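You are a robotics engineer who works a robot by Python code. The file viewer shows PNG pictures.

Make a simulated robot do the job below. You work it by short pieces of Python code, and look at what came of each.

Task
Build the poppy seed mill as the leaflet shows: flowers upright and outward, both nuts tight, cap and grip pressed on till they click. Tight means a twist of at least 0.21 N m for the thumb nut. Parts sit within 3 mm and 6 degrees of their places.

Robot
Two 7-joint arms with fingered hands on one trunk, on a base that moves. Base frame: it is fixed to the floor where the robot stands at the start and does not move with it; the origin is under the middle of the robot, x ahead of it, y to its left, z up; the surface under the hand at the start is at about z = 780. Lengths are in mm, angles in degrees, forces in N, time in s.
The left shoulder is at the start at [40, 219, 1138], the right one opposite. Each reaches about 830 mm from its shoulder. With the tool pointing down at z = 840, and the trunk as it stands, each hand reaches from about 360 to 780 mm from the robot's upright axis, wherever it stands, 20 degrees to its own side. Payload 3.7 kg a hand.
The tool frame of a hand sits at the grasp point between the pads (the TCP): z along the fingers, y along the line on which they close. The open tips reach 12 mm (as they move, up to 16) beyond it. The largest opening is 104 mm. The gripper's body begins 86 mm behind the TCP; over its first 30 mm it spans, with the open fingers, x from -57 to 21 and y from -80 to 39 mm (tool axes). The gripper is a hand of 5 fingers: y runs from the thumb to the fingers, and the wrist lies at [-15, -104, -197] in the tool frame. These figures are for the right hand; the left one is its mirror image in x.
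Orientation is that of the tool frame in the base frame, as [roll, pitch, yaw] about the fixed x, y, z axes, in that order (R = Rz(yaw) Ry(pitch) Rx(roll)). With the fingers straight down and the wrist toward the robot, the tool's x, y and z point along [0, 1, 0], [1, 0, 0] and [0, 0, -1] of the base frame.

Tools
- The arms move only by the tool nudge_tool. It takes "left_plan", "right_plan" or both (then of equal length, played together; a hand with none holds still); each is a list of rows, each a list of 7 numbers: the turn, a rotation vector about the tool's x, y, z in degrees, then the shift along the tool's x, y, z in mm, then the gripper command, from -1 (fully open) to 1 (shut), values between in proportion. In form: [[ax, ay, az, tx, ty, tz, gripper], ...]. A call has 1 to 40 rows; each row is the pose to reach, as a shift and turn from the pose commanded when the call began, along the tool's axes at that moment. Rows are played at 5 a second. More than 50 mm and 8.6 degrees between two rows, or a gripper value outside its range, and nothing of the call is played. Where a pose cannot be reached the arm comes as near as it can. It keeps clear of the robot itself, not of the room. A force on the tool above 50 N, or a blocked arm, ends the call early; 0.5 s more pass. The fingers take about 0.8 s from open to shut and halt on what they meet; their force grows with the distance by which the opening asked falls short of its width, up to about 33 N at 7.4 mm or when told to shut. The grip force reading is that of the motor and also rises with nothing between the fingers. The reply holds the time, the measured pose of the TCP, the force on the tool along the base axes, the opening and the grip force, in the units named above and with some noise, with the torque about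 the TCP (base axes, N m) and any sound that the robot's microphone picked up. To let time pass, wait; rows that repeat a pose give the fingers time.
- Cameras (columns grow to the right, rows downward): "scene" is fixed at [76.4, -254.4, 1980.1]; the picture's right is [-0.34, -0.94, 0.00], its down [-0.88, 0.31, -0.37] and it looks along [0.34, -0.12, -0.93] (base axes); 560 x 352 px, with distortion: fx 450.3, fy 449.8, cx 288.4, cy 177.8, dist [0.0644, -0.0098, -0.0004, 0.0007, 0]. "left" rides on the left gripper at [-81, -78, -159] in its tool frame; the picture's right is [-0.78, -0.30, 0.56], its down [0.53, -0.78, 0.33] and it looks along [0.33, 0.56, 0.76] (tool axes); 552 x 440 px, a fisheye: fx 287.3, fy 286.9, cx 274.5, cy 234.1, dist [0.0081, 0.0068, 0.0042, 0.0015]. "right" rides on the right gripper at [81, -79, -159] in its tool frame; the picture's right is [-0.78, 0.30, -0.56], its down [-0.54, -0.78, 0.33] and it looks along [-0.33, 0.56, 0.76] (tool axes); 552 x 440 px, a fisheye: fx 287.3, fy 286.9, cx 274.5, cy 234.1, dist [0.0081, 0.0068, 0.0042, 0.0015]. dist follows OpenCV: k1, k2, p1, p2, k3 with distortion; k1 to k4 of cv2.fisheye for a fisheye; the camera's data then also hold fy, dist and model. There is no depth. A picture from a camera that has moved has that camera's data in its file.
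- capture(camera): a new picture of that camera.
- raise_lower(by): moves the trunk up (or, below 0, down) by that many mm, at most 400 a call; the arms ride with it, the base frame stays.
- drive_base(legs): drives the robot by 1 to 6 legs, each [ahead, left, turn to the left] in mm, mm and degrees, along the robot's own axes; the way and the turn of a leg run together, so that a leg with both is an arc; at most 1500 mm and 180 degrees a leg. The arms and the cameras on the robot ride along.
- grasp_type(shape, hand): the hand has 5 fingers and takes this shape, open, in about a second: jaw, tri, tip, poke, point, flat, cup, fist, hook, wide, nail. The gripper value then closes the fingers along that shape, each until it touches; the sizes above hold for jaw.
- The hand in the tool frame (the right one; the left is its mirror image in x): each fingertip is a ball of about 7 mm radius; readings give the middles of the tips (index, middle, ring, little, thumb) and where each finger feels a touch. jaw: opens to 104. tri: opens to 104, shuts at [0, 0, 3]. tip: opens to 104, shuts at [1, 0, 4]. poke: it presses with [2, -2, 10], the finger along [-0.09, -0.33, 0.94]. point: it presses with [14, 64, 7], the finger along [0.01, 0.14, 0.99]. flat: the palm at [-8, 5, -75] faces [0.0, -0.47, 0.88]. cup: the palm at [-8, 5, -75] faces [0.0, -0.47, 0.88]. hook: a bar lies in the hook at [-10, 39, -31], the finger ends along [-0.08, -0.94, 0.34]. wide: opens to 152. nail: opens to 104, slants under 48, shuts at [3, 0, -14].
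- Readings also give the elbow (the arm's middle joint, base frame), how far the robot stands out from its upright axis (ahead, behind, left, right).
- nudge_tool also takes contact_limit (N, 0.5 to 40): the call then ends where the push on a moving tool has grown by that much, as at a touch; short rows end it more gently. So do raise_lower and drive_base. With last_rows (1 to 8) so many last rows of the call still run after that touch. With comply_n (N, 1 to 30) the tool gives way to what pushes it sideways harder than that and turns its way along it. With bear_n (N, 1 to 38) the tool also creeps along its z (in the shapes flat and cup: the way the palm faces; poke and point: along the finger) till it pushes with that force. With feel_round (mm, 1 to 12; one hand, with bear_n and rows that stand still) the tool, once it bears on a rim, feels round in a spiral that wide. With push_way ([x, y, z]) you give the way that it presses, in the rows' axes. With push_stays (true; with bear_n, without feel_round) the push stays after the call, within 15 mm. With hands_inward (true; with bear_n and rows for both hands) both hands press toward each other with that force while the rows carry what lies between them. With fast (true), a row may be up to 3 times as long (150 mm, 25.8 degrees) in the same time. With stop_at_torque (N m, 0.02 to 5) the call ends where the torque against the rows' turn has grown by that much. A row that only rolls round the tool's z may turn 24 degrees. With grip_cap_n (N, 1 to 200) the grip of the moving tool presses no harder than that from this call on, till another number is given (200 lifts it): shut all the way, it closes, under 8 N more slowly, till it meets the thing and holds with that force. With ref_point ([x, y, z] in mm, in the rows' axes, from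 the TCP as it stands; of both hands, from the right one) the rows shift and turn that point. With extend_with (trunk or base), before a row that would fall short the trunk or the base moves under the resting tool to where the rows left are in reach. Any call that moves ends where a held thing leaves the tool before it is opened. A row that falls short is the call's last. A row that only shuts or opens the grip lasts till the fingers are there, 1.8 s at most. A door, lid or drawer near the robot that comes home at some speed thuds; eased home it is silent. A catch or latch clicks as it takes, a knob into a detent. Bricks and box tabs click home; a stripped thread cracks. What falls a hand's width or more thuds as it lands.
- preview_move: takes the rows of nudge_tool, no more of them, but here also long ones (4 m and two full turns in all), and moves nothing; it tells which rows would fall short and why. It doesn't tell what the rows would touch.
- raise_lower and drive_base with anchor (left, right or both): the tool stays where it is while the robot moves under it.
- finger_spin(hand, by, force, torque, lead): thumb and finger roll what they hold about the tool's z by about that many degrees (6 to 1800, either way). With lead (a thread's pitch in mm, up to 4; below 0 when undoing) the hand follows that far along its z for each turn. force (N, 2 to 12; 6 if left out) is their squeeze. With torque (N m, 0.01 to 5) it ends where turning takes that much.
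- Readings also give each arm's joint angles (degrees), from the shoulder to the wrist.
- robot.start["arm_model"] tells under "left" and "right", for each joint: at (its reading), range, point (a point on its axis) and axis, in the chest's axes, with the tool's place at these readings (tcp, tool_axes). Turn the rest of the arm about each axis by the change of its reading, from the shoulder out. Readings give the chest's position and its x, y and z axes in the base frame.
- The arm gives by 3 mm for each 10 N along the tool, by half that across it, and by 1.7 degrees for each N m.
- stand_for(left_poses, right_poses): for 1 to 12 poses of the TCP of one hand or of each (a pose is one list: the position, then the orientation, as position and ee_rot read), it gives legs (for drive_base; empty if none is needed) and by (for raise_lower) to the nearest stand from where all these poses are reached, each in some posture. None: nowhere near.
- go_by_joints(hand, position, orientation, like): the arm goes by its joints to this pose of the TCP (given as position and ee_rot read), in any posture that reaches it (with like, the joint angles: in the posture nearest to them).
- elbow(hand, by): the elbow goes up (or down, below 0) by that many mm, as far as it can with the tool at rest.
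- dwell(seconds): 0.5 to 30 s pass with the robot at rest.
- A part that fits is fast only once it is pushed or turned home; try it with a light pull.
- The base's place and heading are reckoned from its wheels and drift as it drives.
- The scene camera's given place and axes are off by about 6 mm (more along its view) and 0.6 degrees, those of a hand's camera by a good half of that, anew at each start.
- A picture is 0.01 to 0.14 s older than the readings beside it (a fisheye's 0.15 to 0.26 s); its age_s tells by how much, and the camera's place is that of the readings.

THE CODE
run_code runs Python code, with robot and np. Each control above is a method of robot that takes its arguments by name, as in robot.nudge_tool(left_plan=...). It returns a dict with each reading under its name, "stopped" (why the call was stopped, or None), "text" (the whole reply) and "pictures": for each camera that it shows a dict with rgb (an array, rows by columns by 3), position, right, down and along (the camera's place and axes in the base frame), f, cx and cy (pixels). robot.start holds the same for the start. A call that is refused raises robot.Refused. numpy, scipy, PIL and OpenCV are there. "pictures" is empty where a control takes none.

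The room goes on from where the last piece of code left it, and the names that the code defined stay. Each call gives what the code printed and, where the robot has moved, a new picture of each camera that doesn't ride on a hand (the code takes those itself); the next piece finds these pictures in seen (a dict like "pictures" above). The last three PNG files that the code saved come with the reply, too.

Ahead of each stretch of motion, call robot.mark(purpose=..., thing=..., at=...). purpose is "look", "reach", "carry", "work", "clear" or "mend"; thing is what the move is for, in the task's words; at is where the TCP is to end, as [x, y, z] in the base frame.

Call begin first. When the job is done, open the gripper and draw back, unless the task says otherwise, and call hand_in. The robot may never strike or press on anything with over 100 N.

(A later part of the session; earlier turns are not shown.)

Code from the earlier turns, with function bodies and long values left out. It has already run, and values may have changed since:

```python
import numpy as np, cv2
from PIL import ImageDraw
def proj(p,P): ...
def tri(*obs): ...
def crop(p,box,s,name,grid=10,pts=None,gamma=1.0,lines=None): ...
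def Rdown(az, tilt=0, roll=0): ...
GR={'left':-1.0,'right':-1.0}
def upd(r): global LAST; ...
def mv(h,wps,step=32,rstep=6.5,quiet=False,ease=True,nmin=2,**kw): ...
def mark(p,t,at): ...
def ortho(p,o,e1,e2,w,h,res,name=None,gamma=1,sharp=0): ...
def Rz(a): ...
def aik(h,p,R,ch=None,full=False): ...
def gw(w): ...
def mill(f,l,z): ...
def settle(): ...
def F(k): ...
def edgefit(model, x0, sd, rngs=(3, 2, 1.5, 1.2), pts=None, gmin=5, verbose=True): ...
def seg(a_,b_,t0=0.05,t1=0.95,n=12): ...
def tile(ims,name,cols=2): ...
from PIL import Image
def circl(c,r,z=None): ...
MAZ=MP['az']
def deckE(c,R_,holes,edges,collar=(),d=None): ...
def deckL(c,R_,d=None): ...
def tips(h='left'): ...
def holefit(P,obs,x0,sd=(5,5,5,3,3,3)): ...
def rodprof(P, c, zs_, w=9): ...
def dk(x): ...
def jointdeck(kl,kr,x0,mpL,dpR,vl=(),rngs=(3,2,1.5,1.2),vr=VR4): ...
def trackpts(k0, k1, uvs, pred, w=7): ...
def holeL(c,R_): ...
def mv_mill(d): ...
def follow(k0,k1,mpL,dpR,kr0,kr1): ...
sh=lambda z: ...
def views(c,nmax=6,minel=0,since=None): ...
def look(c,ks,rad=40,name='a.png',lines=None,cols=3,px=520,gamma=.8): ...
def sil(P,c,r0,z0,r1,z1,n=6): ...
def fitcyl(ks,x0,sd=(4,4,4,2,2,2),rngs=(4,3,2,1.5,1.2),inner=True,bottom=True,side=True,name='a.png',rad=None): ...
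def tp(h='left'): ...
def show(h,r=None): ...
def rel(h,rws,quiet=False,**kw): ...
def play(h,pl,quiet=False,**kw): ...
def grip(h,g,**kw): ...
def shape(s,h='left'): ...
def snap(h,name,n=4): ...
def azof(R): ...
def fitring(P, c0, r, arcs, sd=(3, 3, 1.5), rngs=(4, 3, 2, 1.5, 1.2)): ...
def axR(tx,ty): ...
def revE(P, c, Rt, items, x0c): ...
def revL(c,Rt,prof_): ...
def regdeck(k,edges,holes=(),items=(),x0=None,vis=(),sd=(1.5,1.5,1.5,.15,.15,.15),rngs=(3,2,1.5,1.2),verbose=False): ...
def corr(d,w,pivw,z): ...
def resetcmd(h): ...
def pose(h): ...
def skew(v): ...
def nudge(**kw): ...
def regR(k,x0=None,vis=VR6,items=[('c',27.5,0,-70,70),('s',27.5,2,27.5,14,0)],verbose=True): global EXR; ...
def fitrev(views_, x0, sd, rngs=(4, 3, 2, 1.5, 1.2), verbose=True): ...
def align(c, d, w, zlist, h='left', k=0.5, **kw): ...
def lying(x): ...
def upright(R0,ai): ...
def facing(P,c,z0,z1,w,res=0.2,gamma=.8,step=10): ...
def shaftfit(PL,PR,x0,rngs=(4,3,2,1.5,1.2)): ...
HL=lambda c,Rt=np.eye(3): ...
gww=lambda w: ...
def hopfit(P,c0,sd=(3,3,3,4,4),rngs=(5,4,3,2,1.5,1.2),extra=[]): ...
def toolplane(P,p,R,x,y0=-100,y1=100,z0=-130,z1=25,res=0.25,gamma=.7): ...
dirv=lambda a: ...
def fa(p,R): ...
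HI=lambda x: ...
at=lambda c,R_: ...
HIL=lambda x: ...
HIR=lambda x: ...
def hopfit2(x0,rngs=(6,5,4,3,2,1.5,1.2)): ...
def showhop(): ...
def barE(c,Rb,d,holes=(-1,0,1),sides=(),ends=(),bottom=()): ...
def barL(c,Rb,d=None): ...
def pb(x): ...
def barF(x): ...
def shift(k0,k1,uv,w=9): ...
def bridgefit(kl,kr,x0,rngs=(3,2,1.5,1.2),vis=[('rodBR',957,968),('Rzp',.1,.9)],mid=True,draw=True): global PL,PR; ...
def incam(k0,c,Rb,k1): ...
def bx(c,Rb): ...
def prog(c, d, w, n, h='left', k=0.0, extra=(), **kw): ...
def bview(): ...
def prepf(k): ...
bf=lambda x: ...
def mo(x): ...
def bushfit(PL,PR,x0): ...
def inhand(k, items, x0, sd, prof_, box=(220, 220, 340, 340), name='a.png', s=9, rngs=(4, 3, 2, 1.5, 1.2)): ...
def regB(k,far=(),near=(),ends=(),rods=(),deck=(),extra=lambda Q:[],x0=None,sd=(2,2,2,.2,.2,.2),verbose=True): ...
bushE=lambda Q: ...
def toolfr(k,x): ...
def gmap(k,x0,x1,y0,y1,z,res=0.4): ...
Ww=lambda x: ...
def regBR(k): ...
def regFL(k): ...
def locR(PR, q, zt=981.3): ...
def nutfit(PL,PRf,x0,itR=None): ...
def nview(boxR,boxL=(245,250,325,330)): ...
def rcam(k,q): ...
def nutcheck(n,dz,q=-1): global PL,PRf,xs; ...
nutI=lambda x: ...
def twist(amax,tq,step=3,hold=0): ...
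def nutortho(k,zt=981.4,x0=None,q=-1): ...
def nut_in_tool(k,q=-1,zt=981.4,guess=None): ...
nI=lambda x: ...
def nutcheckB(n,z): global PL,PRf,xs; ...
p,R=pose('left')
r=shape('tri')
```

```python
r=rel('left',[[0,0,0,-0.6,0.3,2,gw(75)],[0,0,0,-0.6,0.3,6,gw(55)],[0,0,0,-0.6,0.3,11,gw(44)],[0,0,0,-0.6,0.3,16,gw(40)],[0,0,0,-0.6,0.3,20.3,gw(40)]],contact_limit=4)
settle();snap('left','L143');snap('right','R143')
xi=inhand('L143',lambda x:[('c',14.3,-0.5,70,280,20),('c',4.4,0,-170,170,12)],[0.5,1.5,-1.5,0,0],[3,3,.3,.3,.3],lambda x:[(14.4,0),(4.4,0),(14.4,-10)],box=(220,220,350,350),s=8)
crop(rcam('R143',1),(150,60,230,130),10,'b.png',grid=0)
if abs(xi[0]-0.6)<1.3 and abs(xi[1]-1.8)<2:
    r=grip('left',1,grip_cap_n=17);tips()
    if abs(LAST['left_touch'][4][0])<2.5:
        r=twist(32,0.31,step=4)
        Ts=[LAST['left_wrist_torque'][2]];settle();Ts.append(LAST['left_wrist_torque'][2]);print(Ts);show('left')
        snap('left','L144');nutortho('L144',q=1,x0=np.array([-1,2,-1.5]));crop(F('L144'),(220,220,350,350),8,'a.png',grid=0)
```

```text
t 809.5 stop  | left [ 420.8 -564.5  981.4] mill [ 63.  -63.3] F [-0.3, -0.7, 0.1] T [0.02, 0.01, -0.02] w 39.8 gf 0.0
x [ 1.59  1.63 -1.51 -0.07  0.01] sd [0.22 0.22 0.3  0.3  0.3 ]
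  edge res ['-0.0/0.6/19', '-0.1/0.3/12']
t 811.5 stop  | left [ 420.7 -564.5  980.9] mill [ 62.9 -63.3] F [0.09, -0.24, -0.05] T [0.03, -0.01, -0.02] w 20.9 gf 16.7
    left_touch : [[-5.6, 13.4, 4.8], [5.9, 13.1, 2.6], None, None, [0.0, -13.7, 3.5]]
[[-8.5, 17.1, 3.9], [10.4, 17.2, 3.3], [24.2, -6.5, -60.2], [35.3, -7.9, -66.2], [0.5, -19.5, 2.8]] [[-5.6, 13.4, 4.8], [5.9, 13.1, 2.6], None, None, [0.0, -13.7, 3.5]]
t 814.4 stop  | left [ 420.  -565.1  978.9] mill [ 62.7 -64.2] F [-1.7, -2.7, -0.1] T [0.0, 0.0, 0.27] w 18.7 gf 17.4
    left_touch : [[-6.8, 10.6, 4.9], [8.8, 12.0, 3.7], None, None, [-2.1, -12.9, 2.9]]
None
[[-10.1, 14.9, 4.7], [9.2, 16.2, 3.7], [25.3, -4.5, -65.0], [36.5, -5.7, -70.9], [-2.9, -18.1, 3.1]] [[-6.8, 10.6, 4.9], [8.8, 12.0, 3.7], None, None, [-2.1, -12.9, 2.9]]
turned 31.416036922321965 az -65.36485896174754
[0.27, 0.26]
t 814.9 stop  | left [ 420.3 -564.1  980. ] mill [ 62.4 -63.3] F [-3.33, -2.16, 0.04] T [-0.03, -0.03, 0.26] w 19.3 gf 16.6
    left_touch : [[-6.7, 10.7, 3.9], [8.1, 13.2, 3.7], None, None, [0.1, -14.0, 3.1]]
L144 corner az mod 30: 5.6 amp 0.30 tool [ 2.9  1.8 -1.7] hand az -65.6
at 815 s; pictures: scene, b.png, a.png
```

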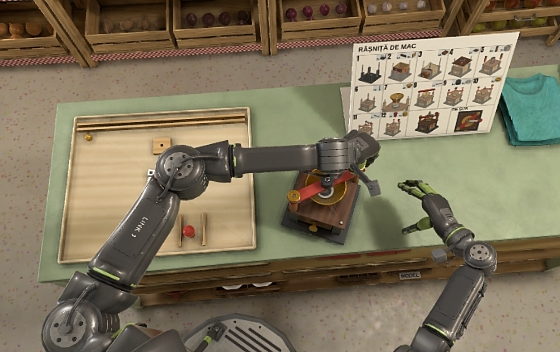

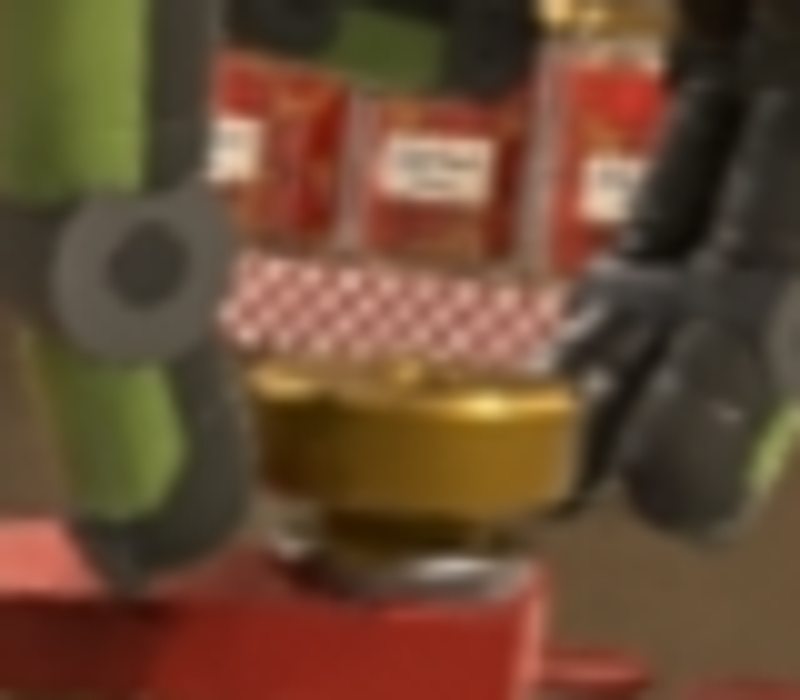

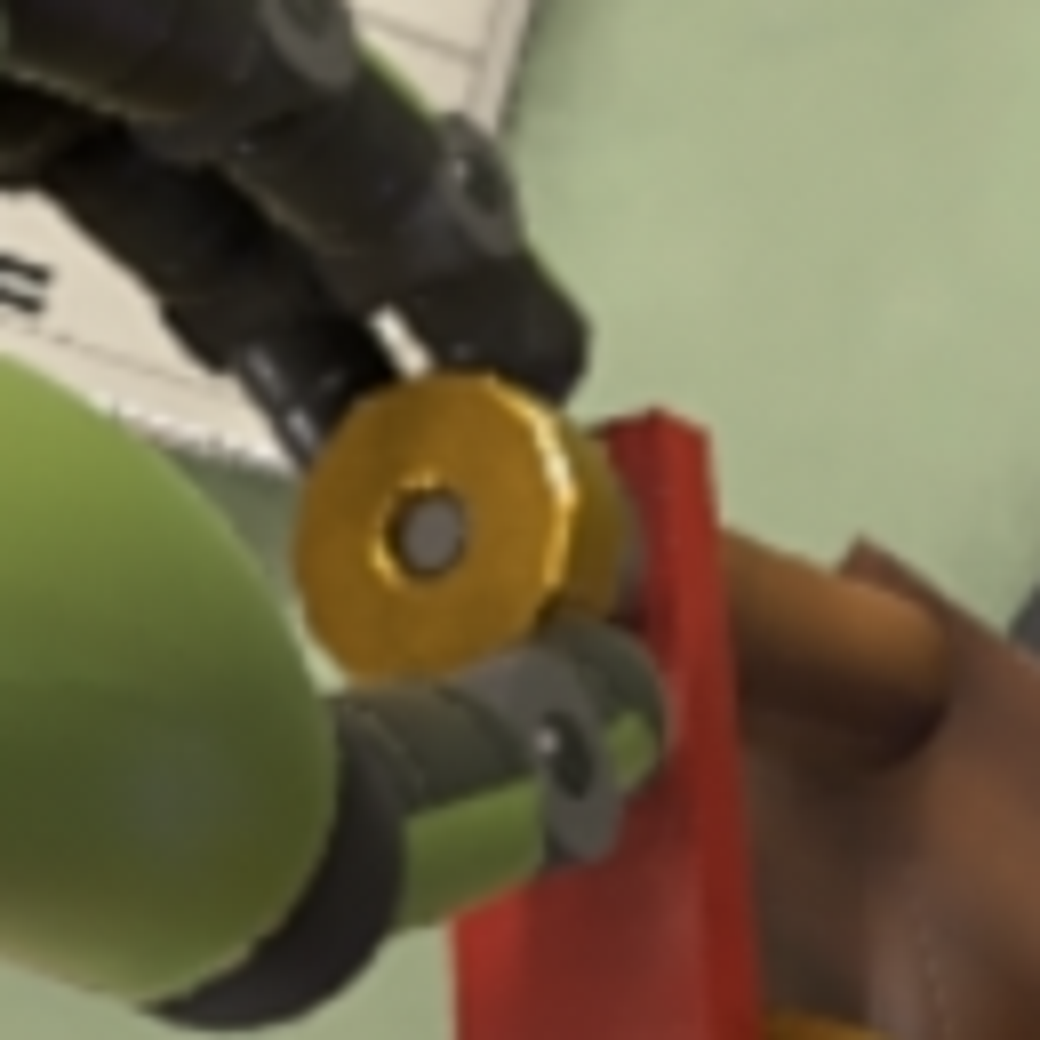

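```python
r=twist(6,0.07,step=3)
Ts=[LAST['left_wrist_torque'][2]];settle();Ts.append(LAST['left_wrist_torque'][2]);print(Ts);show('left')
snap('left','L145');tile([nutortho('L143',q=1,x0=np.array([1.5,1.6,-1.5])),nutortho('L144',q=1,x0=np.array([2.9,1.8,-1.5])),nutortho('L145',q=1,x0=np.array([3,2,-1.5]))],'b.png',3)
cc=np.array([620,-35,795.]);V=views(cc,nmax=14);print([(d,k) for d,k,uv in V])
look(cc,[k for d,k,uv in V][:12],70,cols=4,px=400)
```

```text
t 815.6 stop  | left [ 418.4 -562.2  981.9] mill [ 59.7 -62.9] F [-3.6, -1.9, 0.0] T [-0.04, -0.04, 0.28] w 19.4 gf 17.0
    left_touch : [[-7.4, 10.5, 3.8], [8.1, 13.7, 3.9], None, None, [0.2, -14.3, 3.1]]
None
[[-10.1, 14.9, 4.7], [9.2, 16.6, 4.3], [25.3, -4.5, -65.0], [36.5, -5.7, -70.9], [-1.8, -18.2, 2.4]] [[-7.4, 10.5, 3.8], [8.1, 13.7, 3.9], None, None, [0.2, -14.3, 3.1]]
turned 5.917910720255435 az -71.48601967160805
[0.28, 0.31]
t 816.1 stop  | left [ 418.4 -562.2  982. ] mill [ 59.7 -62.9] F [-3.15, -2.89, -0.02] T [-0.07, -0.04, 0.31] w 19.4 gf 17.2
    left_touch : [[-7.3, 10.8, 4.4], [8.1, 13.0, 3.8], None, None, [0.1, -14.8, 4.1]]
L143 corner az mod 30: 15.1 amp 0.06 tool [ 1.5  1.8 -1.5] hand az -33.9
L144 corner az mod 30: 5.9 amp 0.30 tool [ 2.9  1.8 -1.7] hand az -65.6
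L145 corner az mod 30: 2.0 amp 0.21 tool [ 3.4  2.1 -1.6] hand az -71.5
[(182, 'L47'), (183, 'L49'), (188, 'L35'), (203, 'L37'), (203, 'L48'), (215, 'L38'), (218, 'L36'), (223, 'L46'), (236, 'L39'), (236, 'L65'), (241, 'L34'), (255, 'L64'), (257, 'L101'), (257, 'L102')]
at 816 s; pictures: scene, b.png, a.png
```

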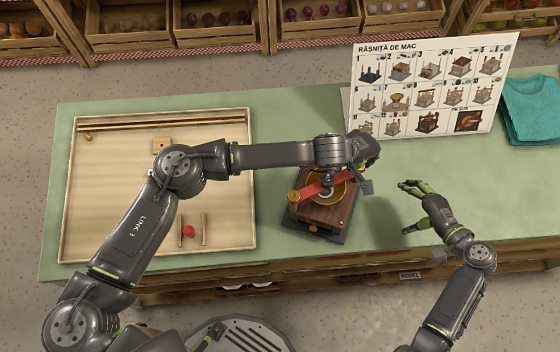

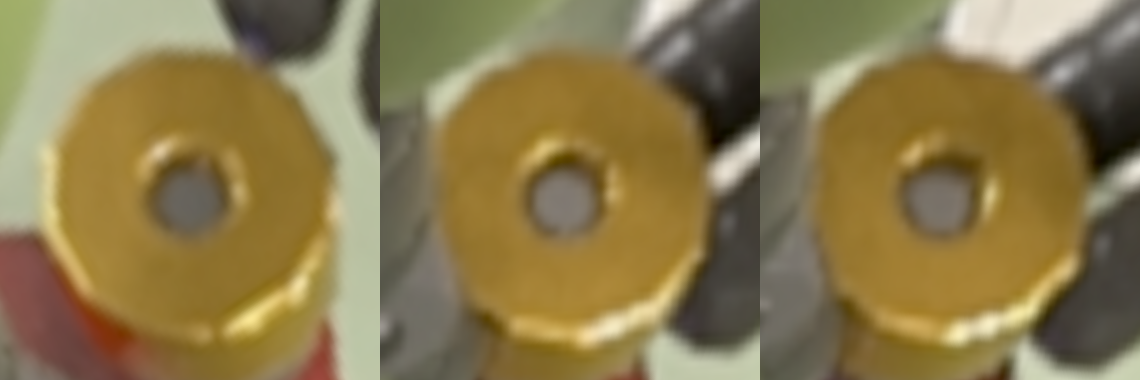

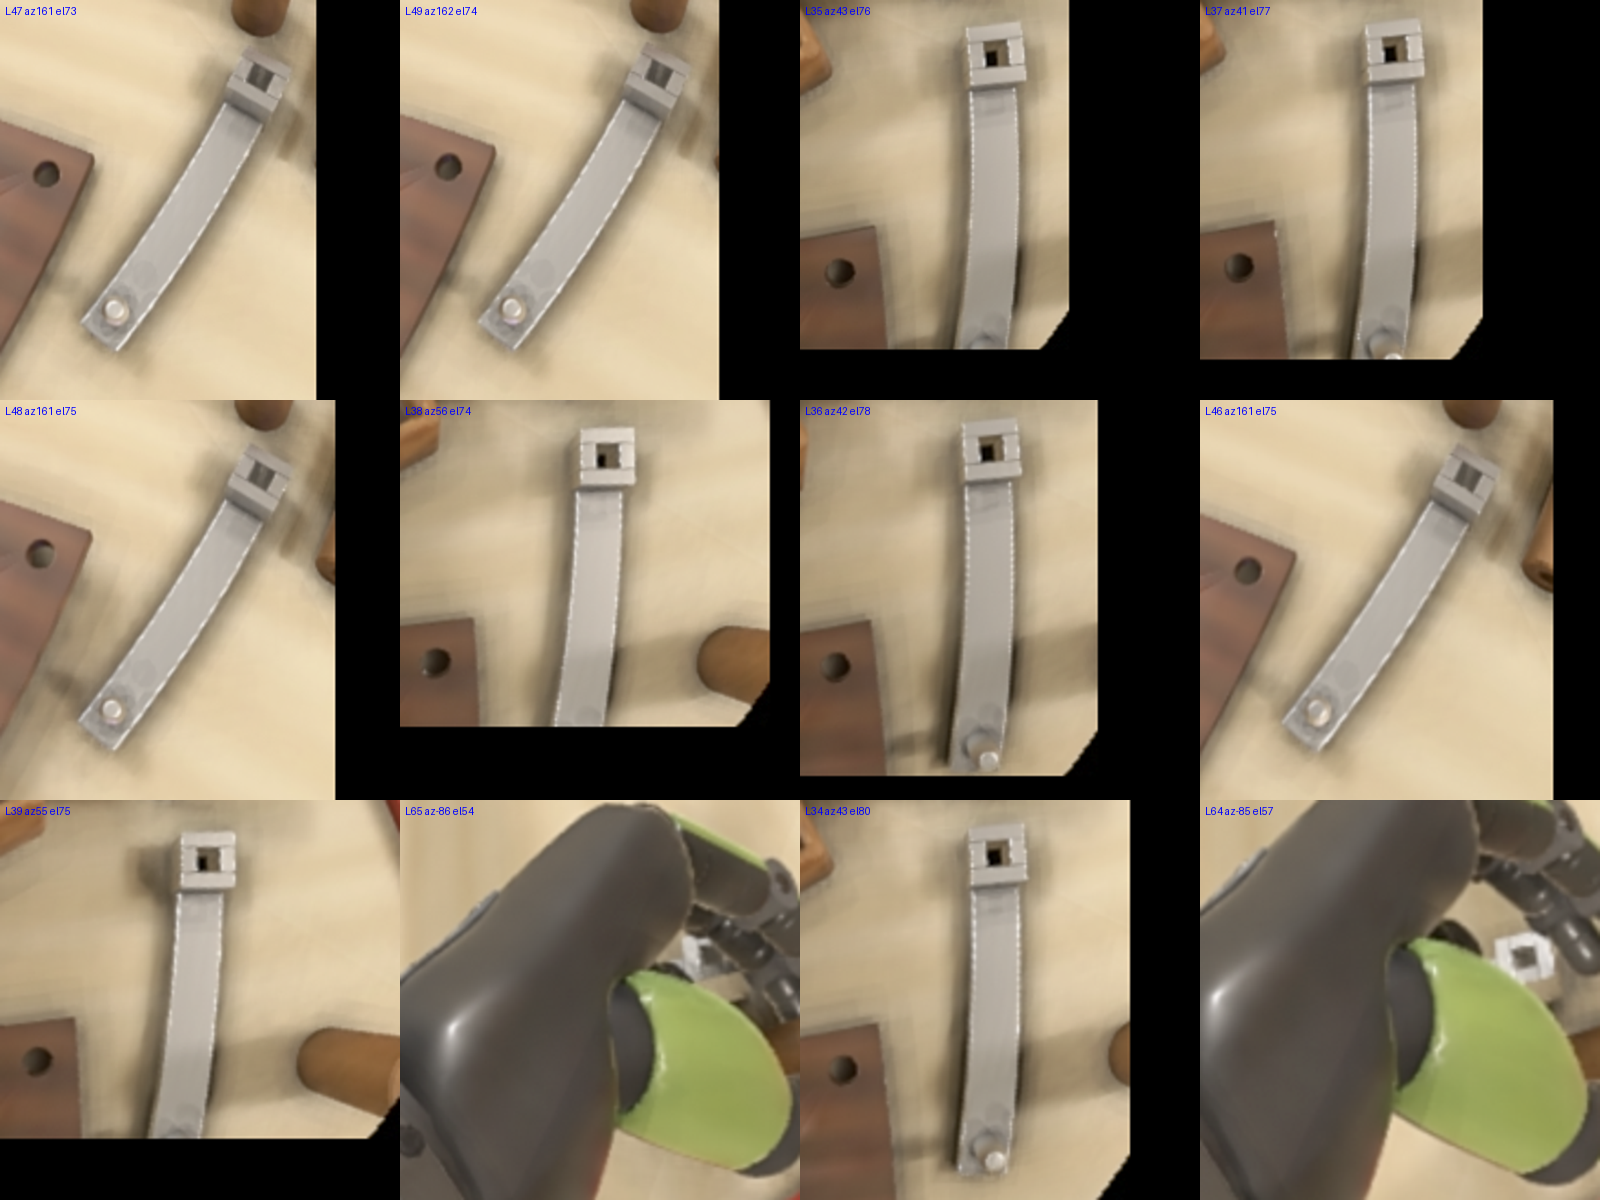

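```python
ks=['L99','L101','L135','L137','L106','L108','L96','L113','L84','L78','L70','L60']
look(np.array([658,-53,795.]),ks,28,cols=4,px=400)
look(np.array([580,-15,800.]),ks,28,name='b.png',cols=4,px=400)
```

```text
at 816 s; pictures: a.png, b.png
```

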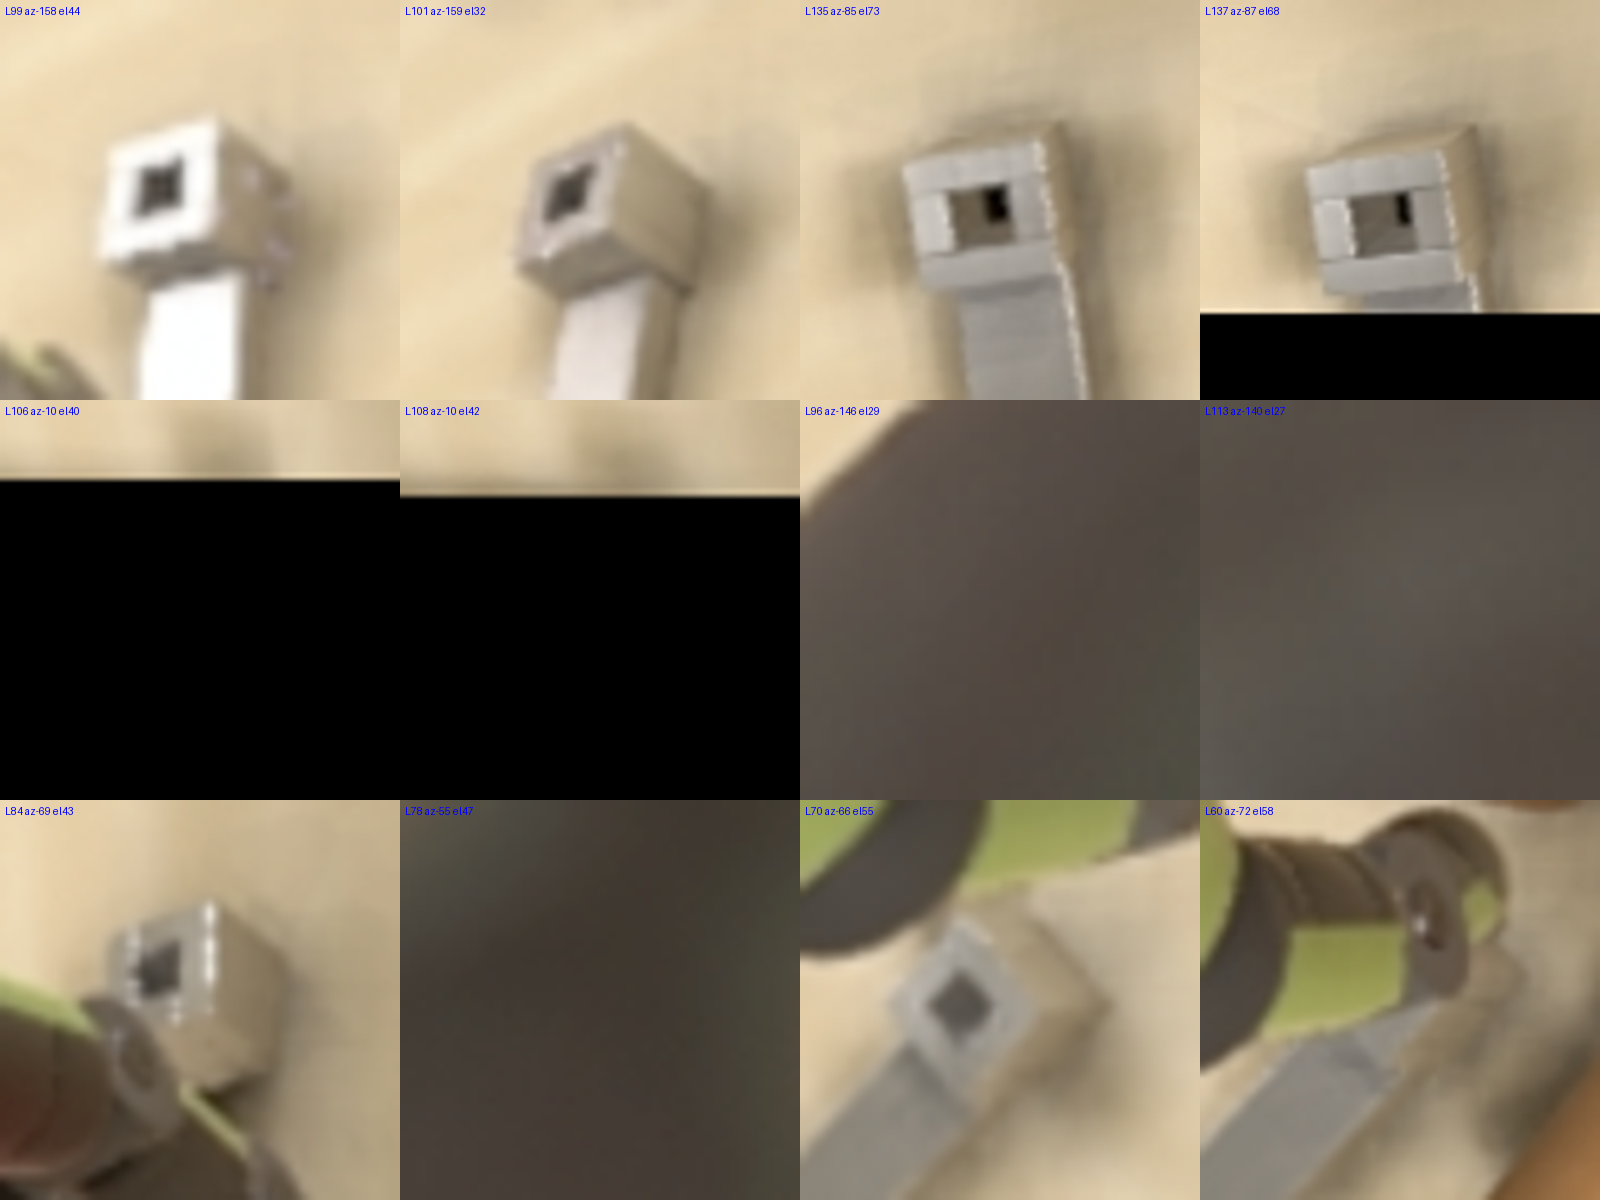

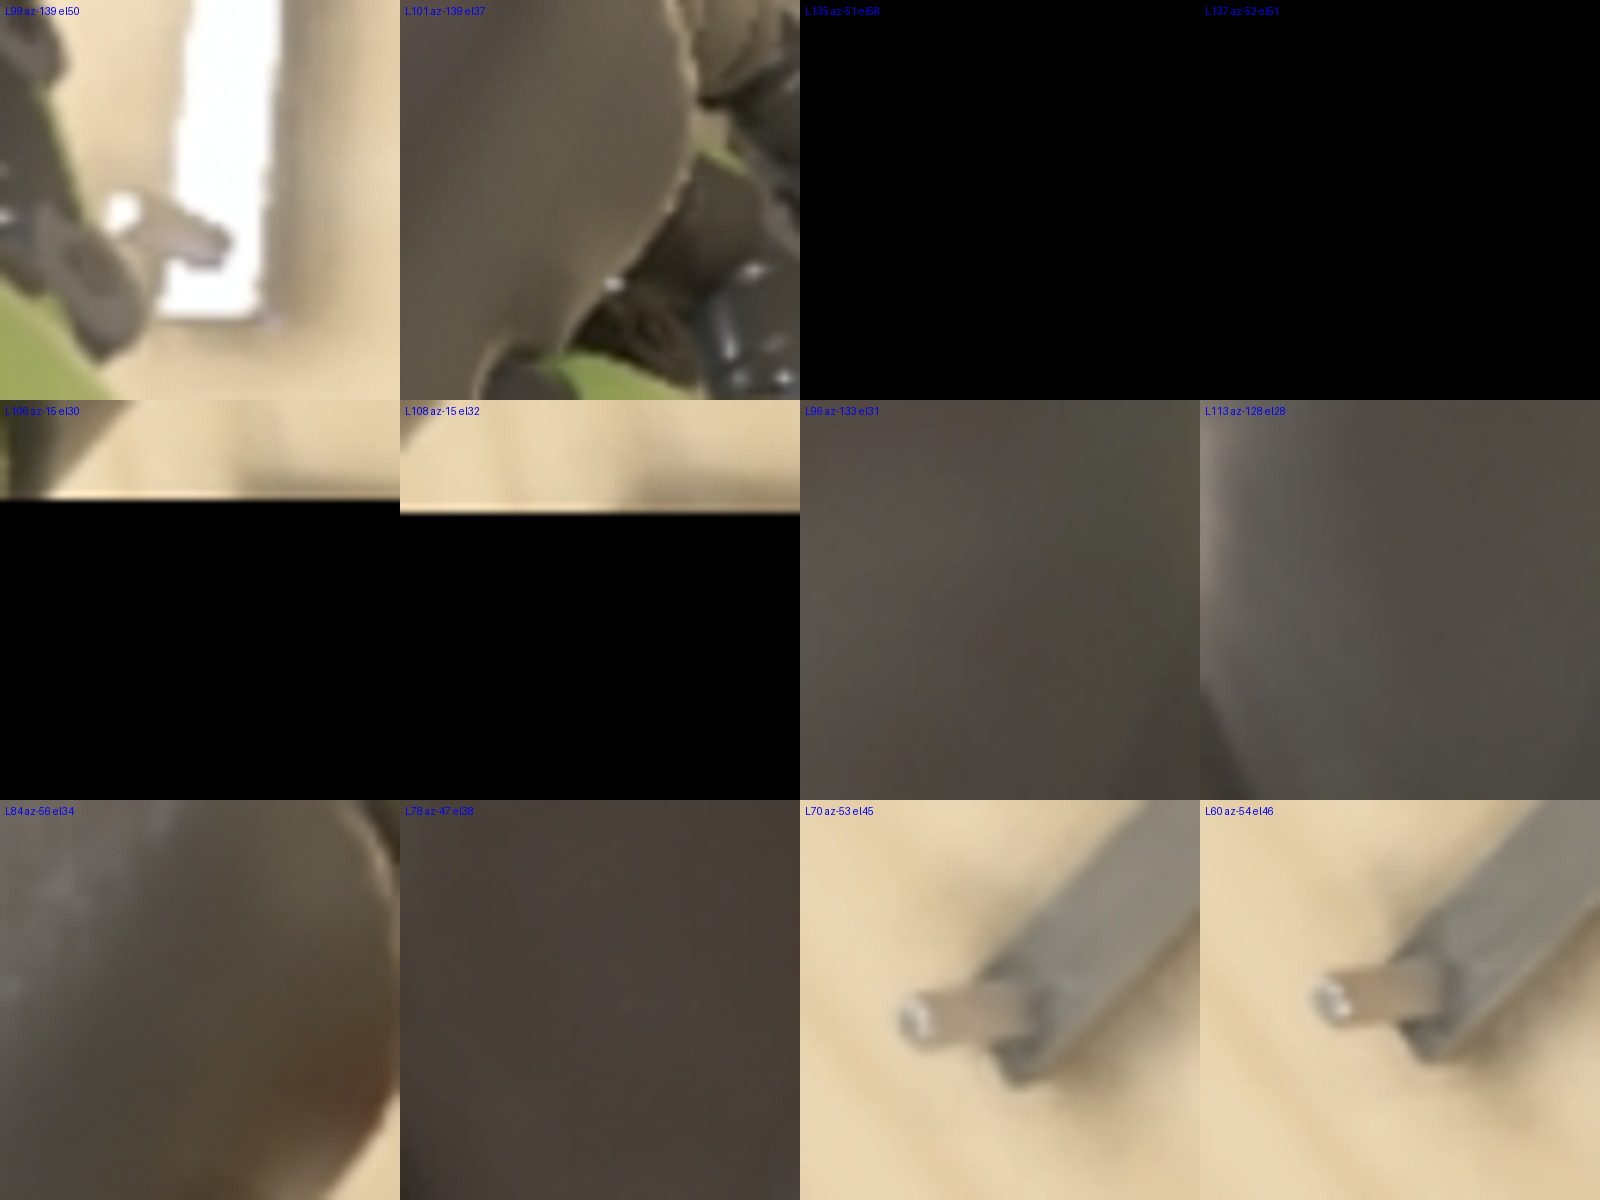

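```python
CK=dict(a=9.3,H=18,b=4.3,w=7.5,t=7,L=98,Lp=90,rp=4,hp=27)
def ckL(c,R_,d=None):
    d=d or CK;T=lambda X:c+np.asarray(X,float)@R_.T
    def poly(P_): return np.concatenate([seg(P_[i],P_[i+1],0,1,10) for i in range(len(P_)-1)])
    sq=lambda h,z:poly([[h,h,z],[-h,h,z],[-h,-h,z],[h,-h,z],[h,h,z]])
    L_=[sq(d['a'],d['H']),sq(d['a'],0),sq(d['b'],d['H'])]+[seg([i*d['a'],j*d['a'],0],[i*d['a'],j*d['a'],d['H']],0,1,4) for i in(-1,1) for j in(-1,1)]
    L_+=[poly([[d['a'],d['w'],z],[d['L'],d['w'],z],[d['L'],-d['w'],z],[d['a'],-d['w'],z]]) for z in(0,d['t'])]+[circl([d['Lp'],0,z],d['rp']) for z in(d['t'],d['hp'])]
    return [T(l) for l in L_]
def ckE(P,c,R_,d,parts):
    T=lambda X:c+np.asarray(X,float)@R_.T;pl=R_.T@(P['position']-c);E=[];a,b,H,w,t=d['a'],d['b'],d['H'],d['w'],d['t']
    def side(h,z,k,n=6):
        u=[(1,0),(0,1),(-1,0),(0,-1)][k];v=(-u[1],u[0]);return seg([h*(u[0]-v[0]),h*(u[1]-v[1]),z],[h*(u[0]+v[0]),h*(u[1]+v[1]),z],.2,.8,n)
    for p_ in parts:
        if p_[0]=='top': E+=[T(side(a,H,k)) for k in p_[1]]
        if p_[0]=='hole': E+=[T(side(b,H,k,4)) for k in p_[1]]
        if p_[0]=='bot': E+=[T(side(a,0,k)) for k in p_[1]]
        if p_[0]=='vert': E+=[T(seg([i*a,j*a,0],[i*a,j*a,H],*(p_[2] if len(p_)>2 else (.2,.8)),5)) for i,j in p_[1]]
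        if p_[0]=='arm': E+=[T(seg([p_[3],p_[1]*w,p_[2]*t],[p_[4],p_[1]*w,p_[2]*t],0,1,12))]
        if p_[0]=='end': E+=[T(seg([d['L'],-w,p_[1]*t],[d['L'],w,p_[1]*t],.2,.8,5))]
        if p_[0]=='pin': E+=[e for _,e in revE(P,T([d['Lp'],0,0]),R_,[('s',d['rp'],t+5,d['rp'],d['hp']-3,0),('c',d['rp']-.5,d['hp'],110,250,6)][:p_[1]],0)]
        if p_[0]=='pinbase': E+=[e for _,e in revE(P,T([d['Lp'],0,0]),R_,[('c',d['rp'],t,-60,60,6)],0)]
    return [(P,e) for e in E]
def FF(k): prepf(k);return F(k)
h0,e1=tri((F('L99'),proj(F('L99'),[658,-53,795])[0]+(np.array([160,190])-200)*2*int(287*28/np.linalg.norm(F('L99')['position']-[658,-53,795]))/400),(F('L135'),proj(F('L135'),[658,-53,795])[0]+(np.array([980-800,218])-200)*2*int(287*28/np.linalg.norm(F('L135')['position']-[658,-53,795]))/400));print(h0,e1)
c0=np.r_[h0[:2],786];R0c=Rz(154)
look(np.array([620,-35,795.]),['L99','L101','L135','L70','L47','L60'],62,cols=3,px=540,lines=ckL(c0,R0c))
```

```text
[657.73 -51.06 801.44] [0.33, 0.51]
at 816 s; pictures: a.png
```

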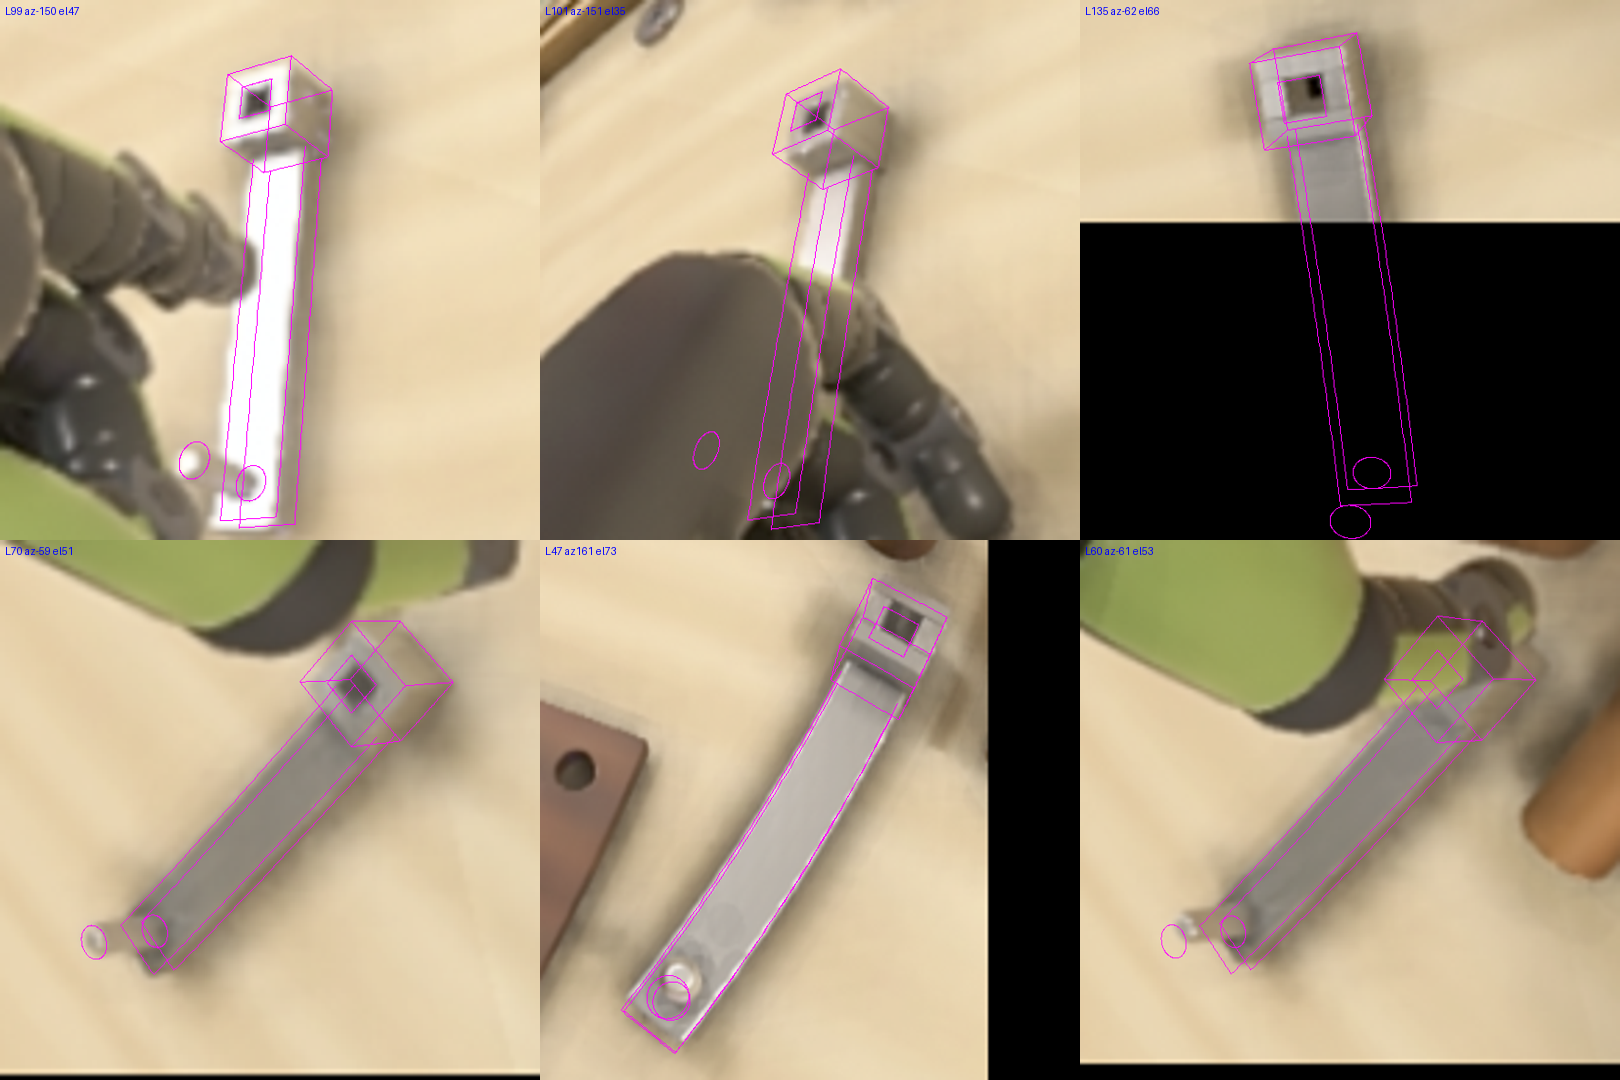

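```python
keys=['a','H','b','w','t','L','Lp','rp','hp']
obs=[('L101',0,[('top',[1,2,3,0]),('bot',[1]),('vert',[(-1,1),(1,1),(1,-1)]),('hole',[0,1,2,3]),('arm',1,1,14,28),('arm',1,0,14,28),('arm',-1,1,18,28)]),
('L135',0,[('top',[0,1,2,3]),('hole',[0,1,2,3]),('bot',[1]),('arm',-1,1,14,28),('arm',1,1,14,28)]),
('L70',0,[('top',[0,1,2,3]),('hole',[0,1,2,3]),('bot',[1]),('vert',[(-1,1)]),('arm',-1,1,15,85),('arm',1,1,15,90),('arm',1,0,15,90),('pin',2)]),
('L47',1,[('top',[0,1,2,3]),('hole',[0,1,2,3]),('arm',-1,1,15,90),('arm',1,1,15,90),('end',1)]),
('L36',1,[('top',[0,1,2,3]),('hole',[0,1,2,3]),('arm',-1,1,15,90),('arm',1,1,15,90)]),
('L99',0,[('hole',[0,1,2,3]),('bot',[1]),('arm',1,0,15,90),('end',1),('pin',2)])]
Qs={k:FF(k) for k,_,_ in obs}
def mo(x):
    d=dict(zip(keys,x[:9]));E=[]
    for i,(k,j,parts) in enumerate(obs):
        c=np.r_[x[9+3*j:11+3*j],786]+x[15+3*i:18+3*i];E+=ckE(Qs[k],c,Rz(x[11+3*j]),d,parts)
    return E
x=edgefit(mo,np.r_[9.2,17,4.2,7.3,7,98,90,3.8,26,657.7,-51.2,154,658.7,-52.5,154,np.zeros(3*len(obs))],np.r_[1,2,1,1,2,3,3,1,3,3,3,2,3,3,2,np.ones(3*len(obs))*1.2],rngs=(3,2,1.5,1.2),verbose=False)
CK=dict(zip(keys,x[:9]));print({k:round(v,1) for k,v in CK.items()},x[9:15],x[15:].reshape(-1,3))
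cK,aK=np.r_[x[9:11],786],x[11]
def Lk(Q):
    i=[n for n,(k,_,_) in enumerate(obs) if np.allclose(Qs[k]['position'],Q['position'])][0];j=obs[i][1]
    return ckL(np.r_[x[9+3*j:11+3*j],786]+x[15+3*i:18+3*i],Rz(x[11+3*j]))
look(np.array([620,-35,795.]),[k for k,_,_ in obs],62,cols=3,px=540,lines=Lk)
cs=mill(0,0,1000);V=views(cs,nmax=80);ks=[k for d,k,uv in V if k[0]=='L' and k[1:].isdigit() and int(k[1:])>=128];print(ks)
look(cs,ks[:12],24,name='b.png',cols=4,px=400)
```

```text
{'a': np.float64(9.0), 'H': np.float64(17.3), 'b': np.float64(3.9), 'w': np.float64(8.0), 't': np.float64(7.0), 'L': np.float64(99.1), 'Lp': np.float64(89.5), 'rp': np.float64(3.8), 'hp': np.float64(26.9)} [657.07 -51.7  153.11 660.76 -52.4  153.34] [[-0.7  -0.1  -1.87]
 [ 0.99 -0.15 -0.31]
 [ 0.17 -0.63 -0.28]
 [ 0.05 -0.95 -0.86]
 [ 0.28  0.97  0.74]
 [-0.56  0.79  0.45]]
['L128', 'L145', 'L144', 'L129', 'L141', 'L132', 'L143', 'L130', 'L131', 'L140', 'L139', 'L133', 'L142', 'L138', 'L134']
at 816 s; pictures: a.png, b.png
```

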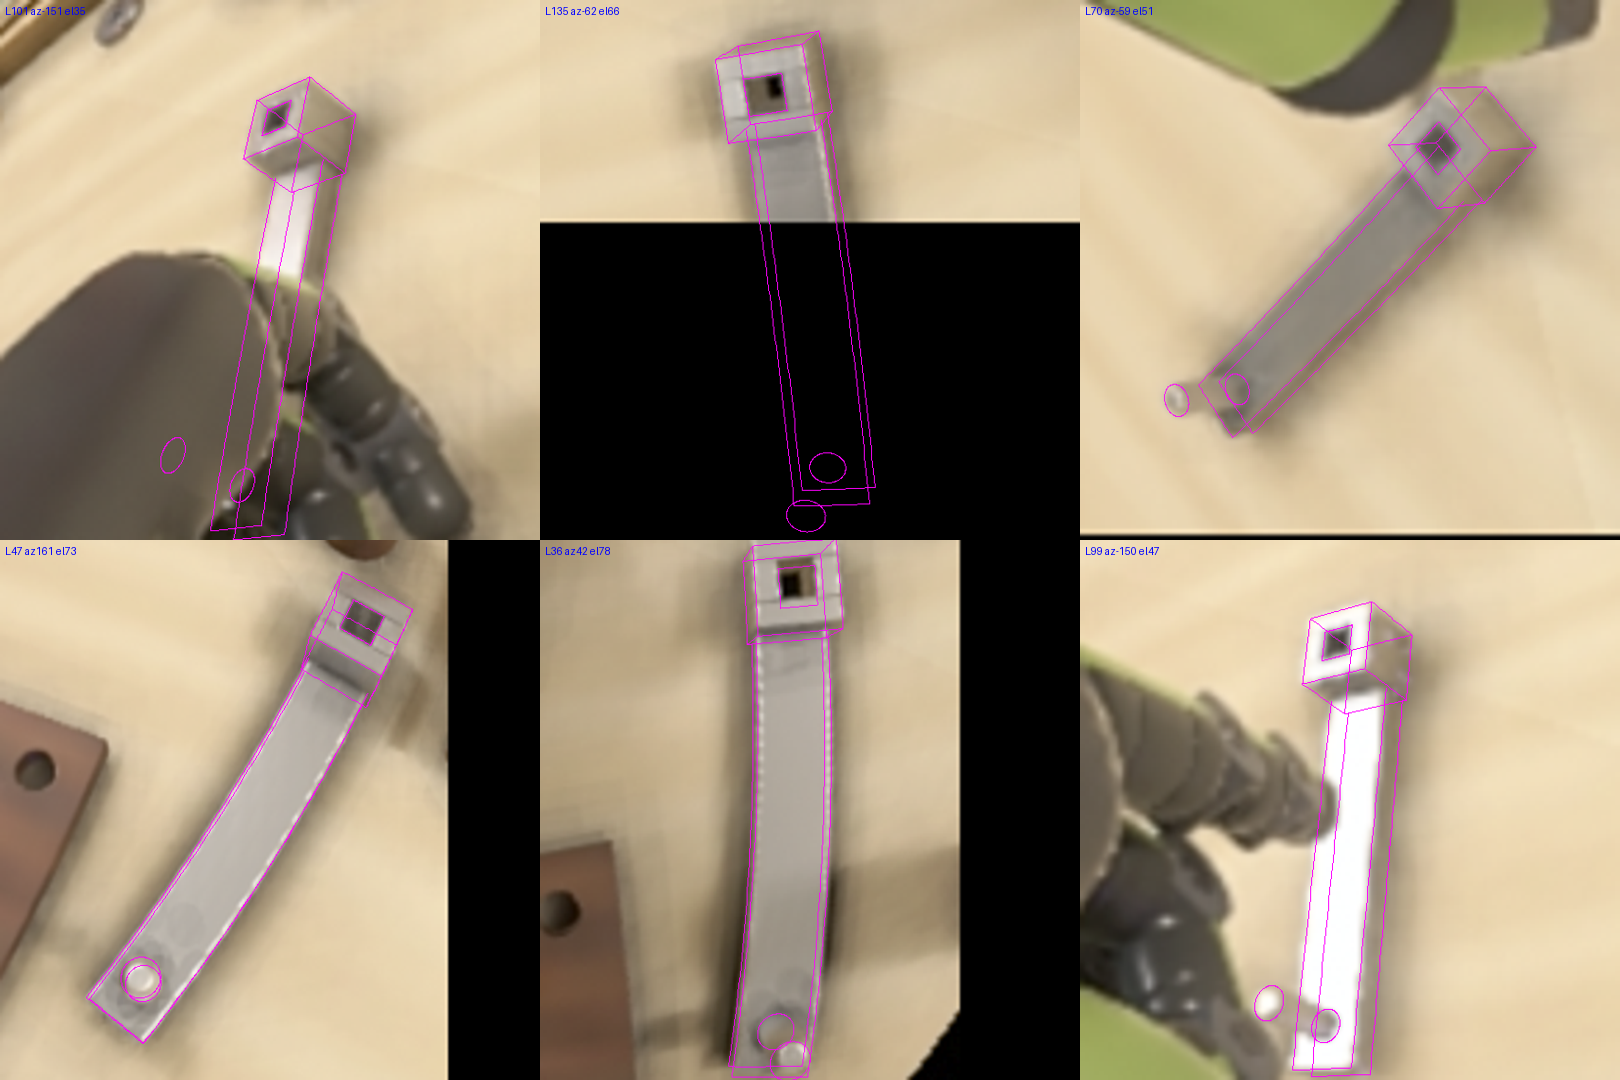

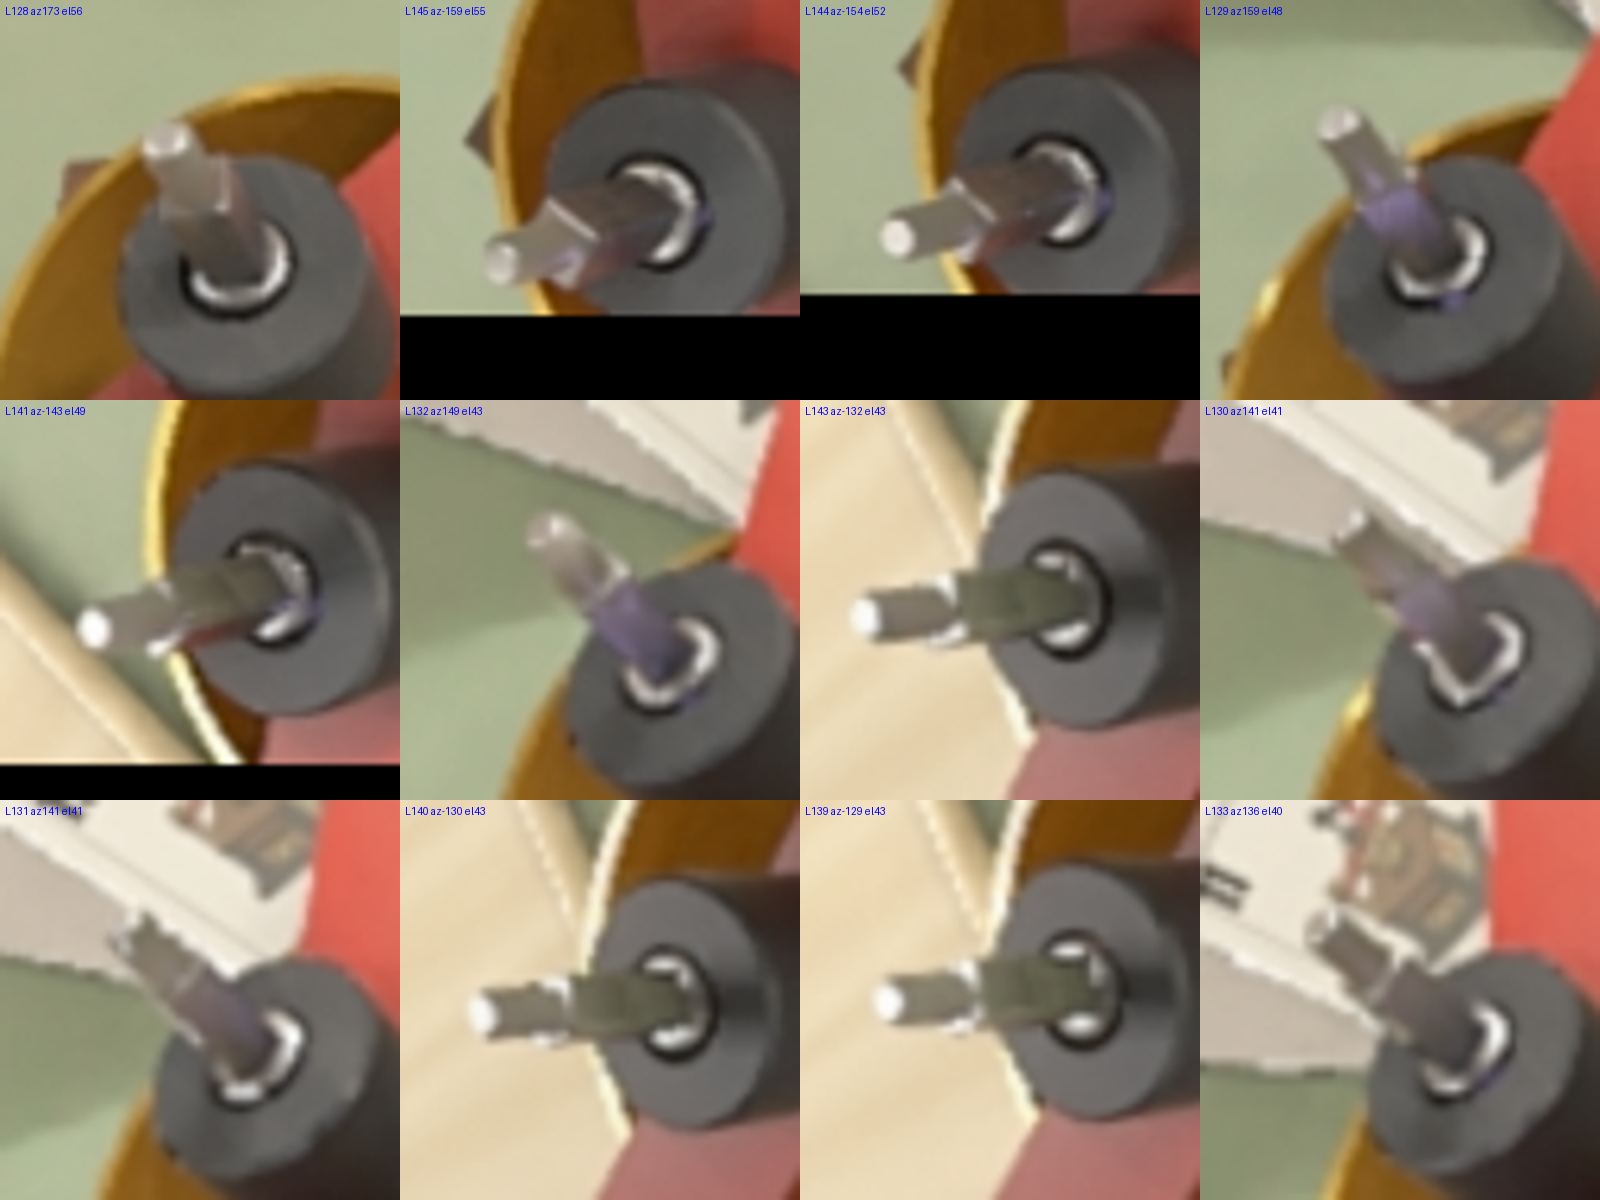

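```python
def sqfit(k,x0=0):
    P=FF(k);c_=mill(0,0,0)
    def mo(x):
        R_=Rz(MAZ+x[0]);c=c_+[x[1],x[2],0];pl=R_.T@(P['position']-c);h=x[3];E=[]
        for u in((1,0),(0,1),(-1,0),(0,-1)):
            v=(-u[1],u[0])
            if pl[0]*u[0]+pl[1]*u[1]>10: E.append(c+seg([h*(u[0]-v[0]),h*(u[1]-v[1]),1007.5],[h*(u[0]+v[0]),h*(u[1]+v[1]),1007.5],.15,.85,6)@R_.T)
        return [(P,e) for e in E]
    return mo
ims=[]
for k in('L145','L144','L128','L104','L117','L120','L140','L98'):
    P=FF(k);ims.append(Image.fromarray(ortho(P,mill(12,12,1007.3),-Rz(MAZ)[:,1],-Rz(MAZ)[:,0],24,24,0.06,gamma=.7)));ImageDraw.Draw(ims[-1]).text((3,3),k,fill=(0,0,255))
tile(ims,'a.png',4)
def anyp(p,R):
    o=aik('left',p,R,full=True)
    if o[1] is None: return None
    mg,Q,el=o;out=[]
    for s6 in(1,-1):
        for s3 in(1,-1):
            m_=(Q[:,5]*s6>0)&(Q[:,2]*s3>0)
            if m_.any():
                i=np.where(m_,mg,-999).argmax()
                if mg[i]>2: out.append((round(mg[i]),Q[i].round().astype(int).tolist()))
    return out
print('pick 63',anyp(np.array([655,-51,799.]),Rdown(63)));print('pick -117',anyp(np.array([655,-51,799.]),Rdown(-117)))
for az in(52,100,120,130,142.3,-37.7): print(az,anyp(mill(0,0,1003),Rdown(az)),anyp(mill(0,0,1040),Rdown(az)))
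print(LAST['left_joint angles'])
```

```text
pick 63 [(17, [29, -5, 38, 93, 122, 98, -116]), (25, [87, 64, -119, 93, -113, 90, -28]), (17, [29, -5, 38, 93, -58, -98, 64]), (21, [81, 65, -111, 93, 64, -93, 151])]
pick -117 [(31, [7, 58, 3, 72, -87, 84, 97]), (57, [57, 80, -85, 72, -44, 58, 84]), (31, [7, 58, 3, 72, 93, -84, -83]), (47, [15, 73, -28, 72, 117, -68, -87])]
52 None None
100 None None
120 None None
130 None None
142.3 None None
-37.7 [(38, [106, 15, -107, 86, -111, 76, -89]), (38, [106, 15, -107, 86, 69, -76, 91])] [(37, [112, 14, -109, 85, -105, 76, -91]), (37, [112, 14, -109, 85, 75, -76, 89])]
[91.8, 10.2, -92.0, 62.1, -110.2, 58.3, -140.8]
at 816 s; pictures: a.png
```

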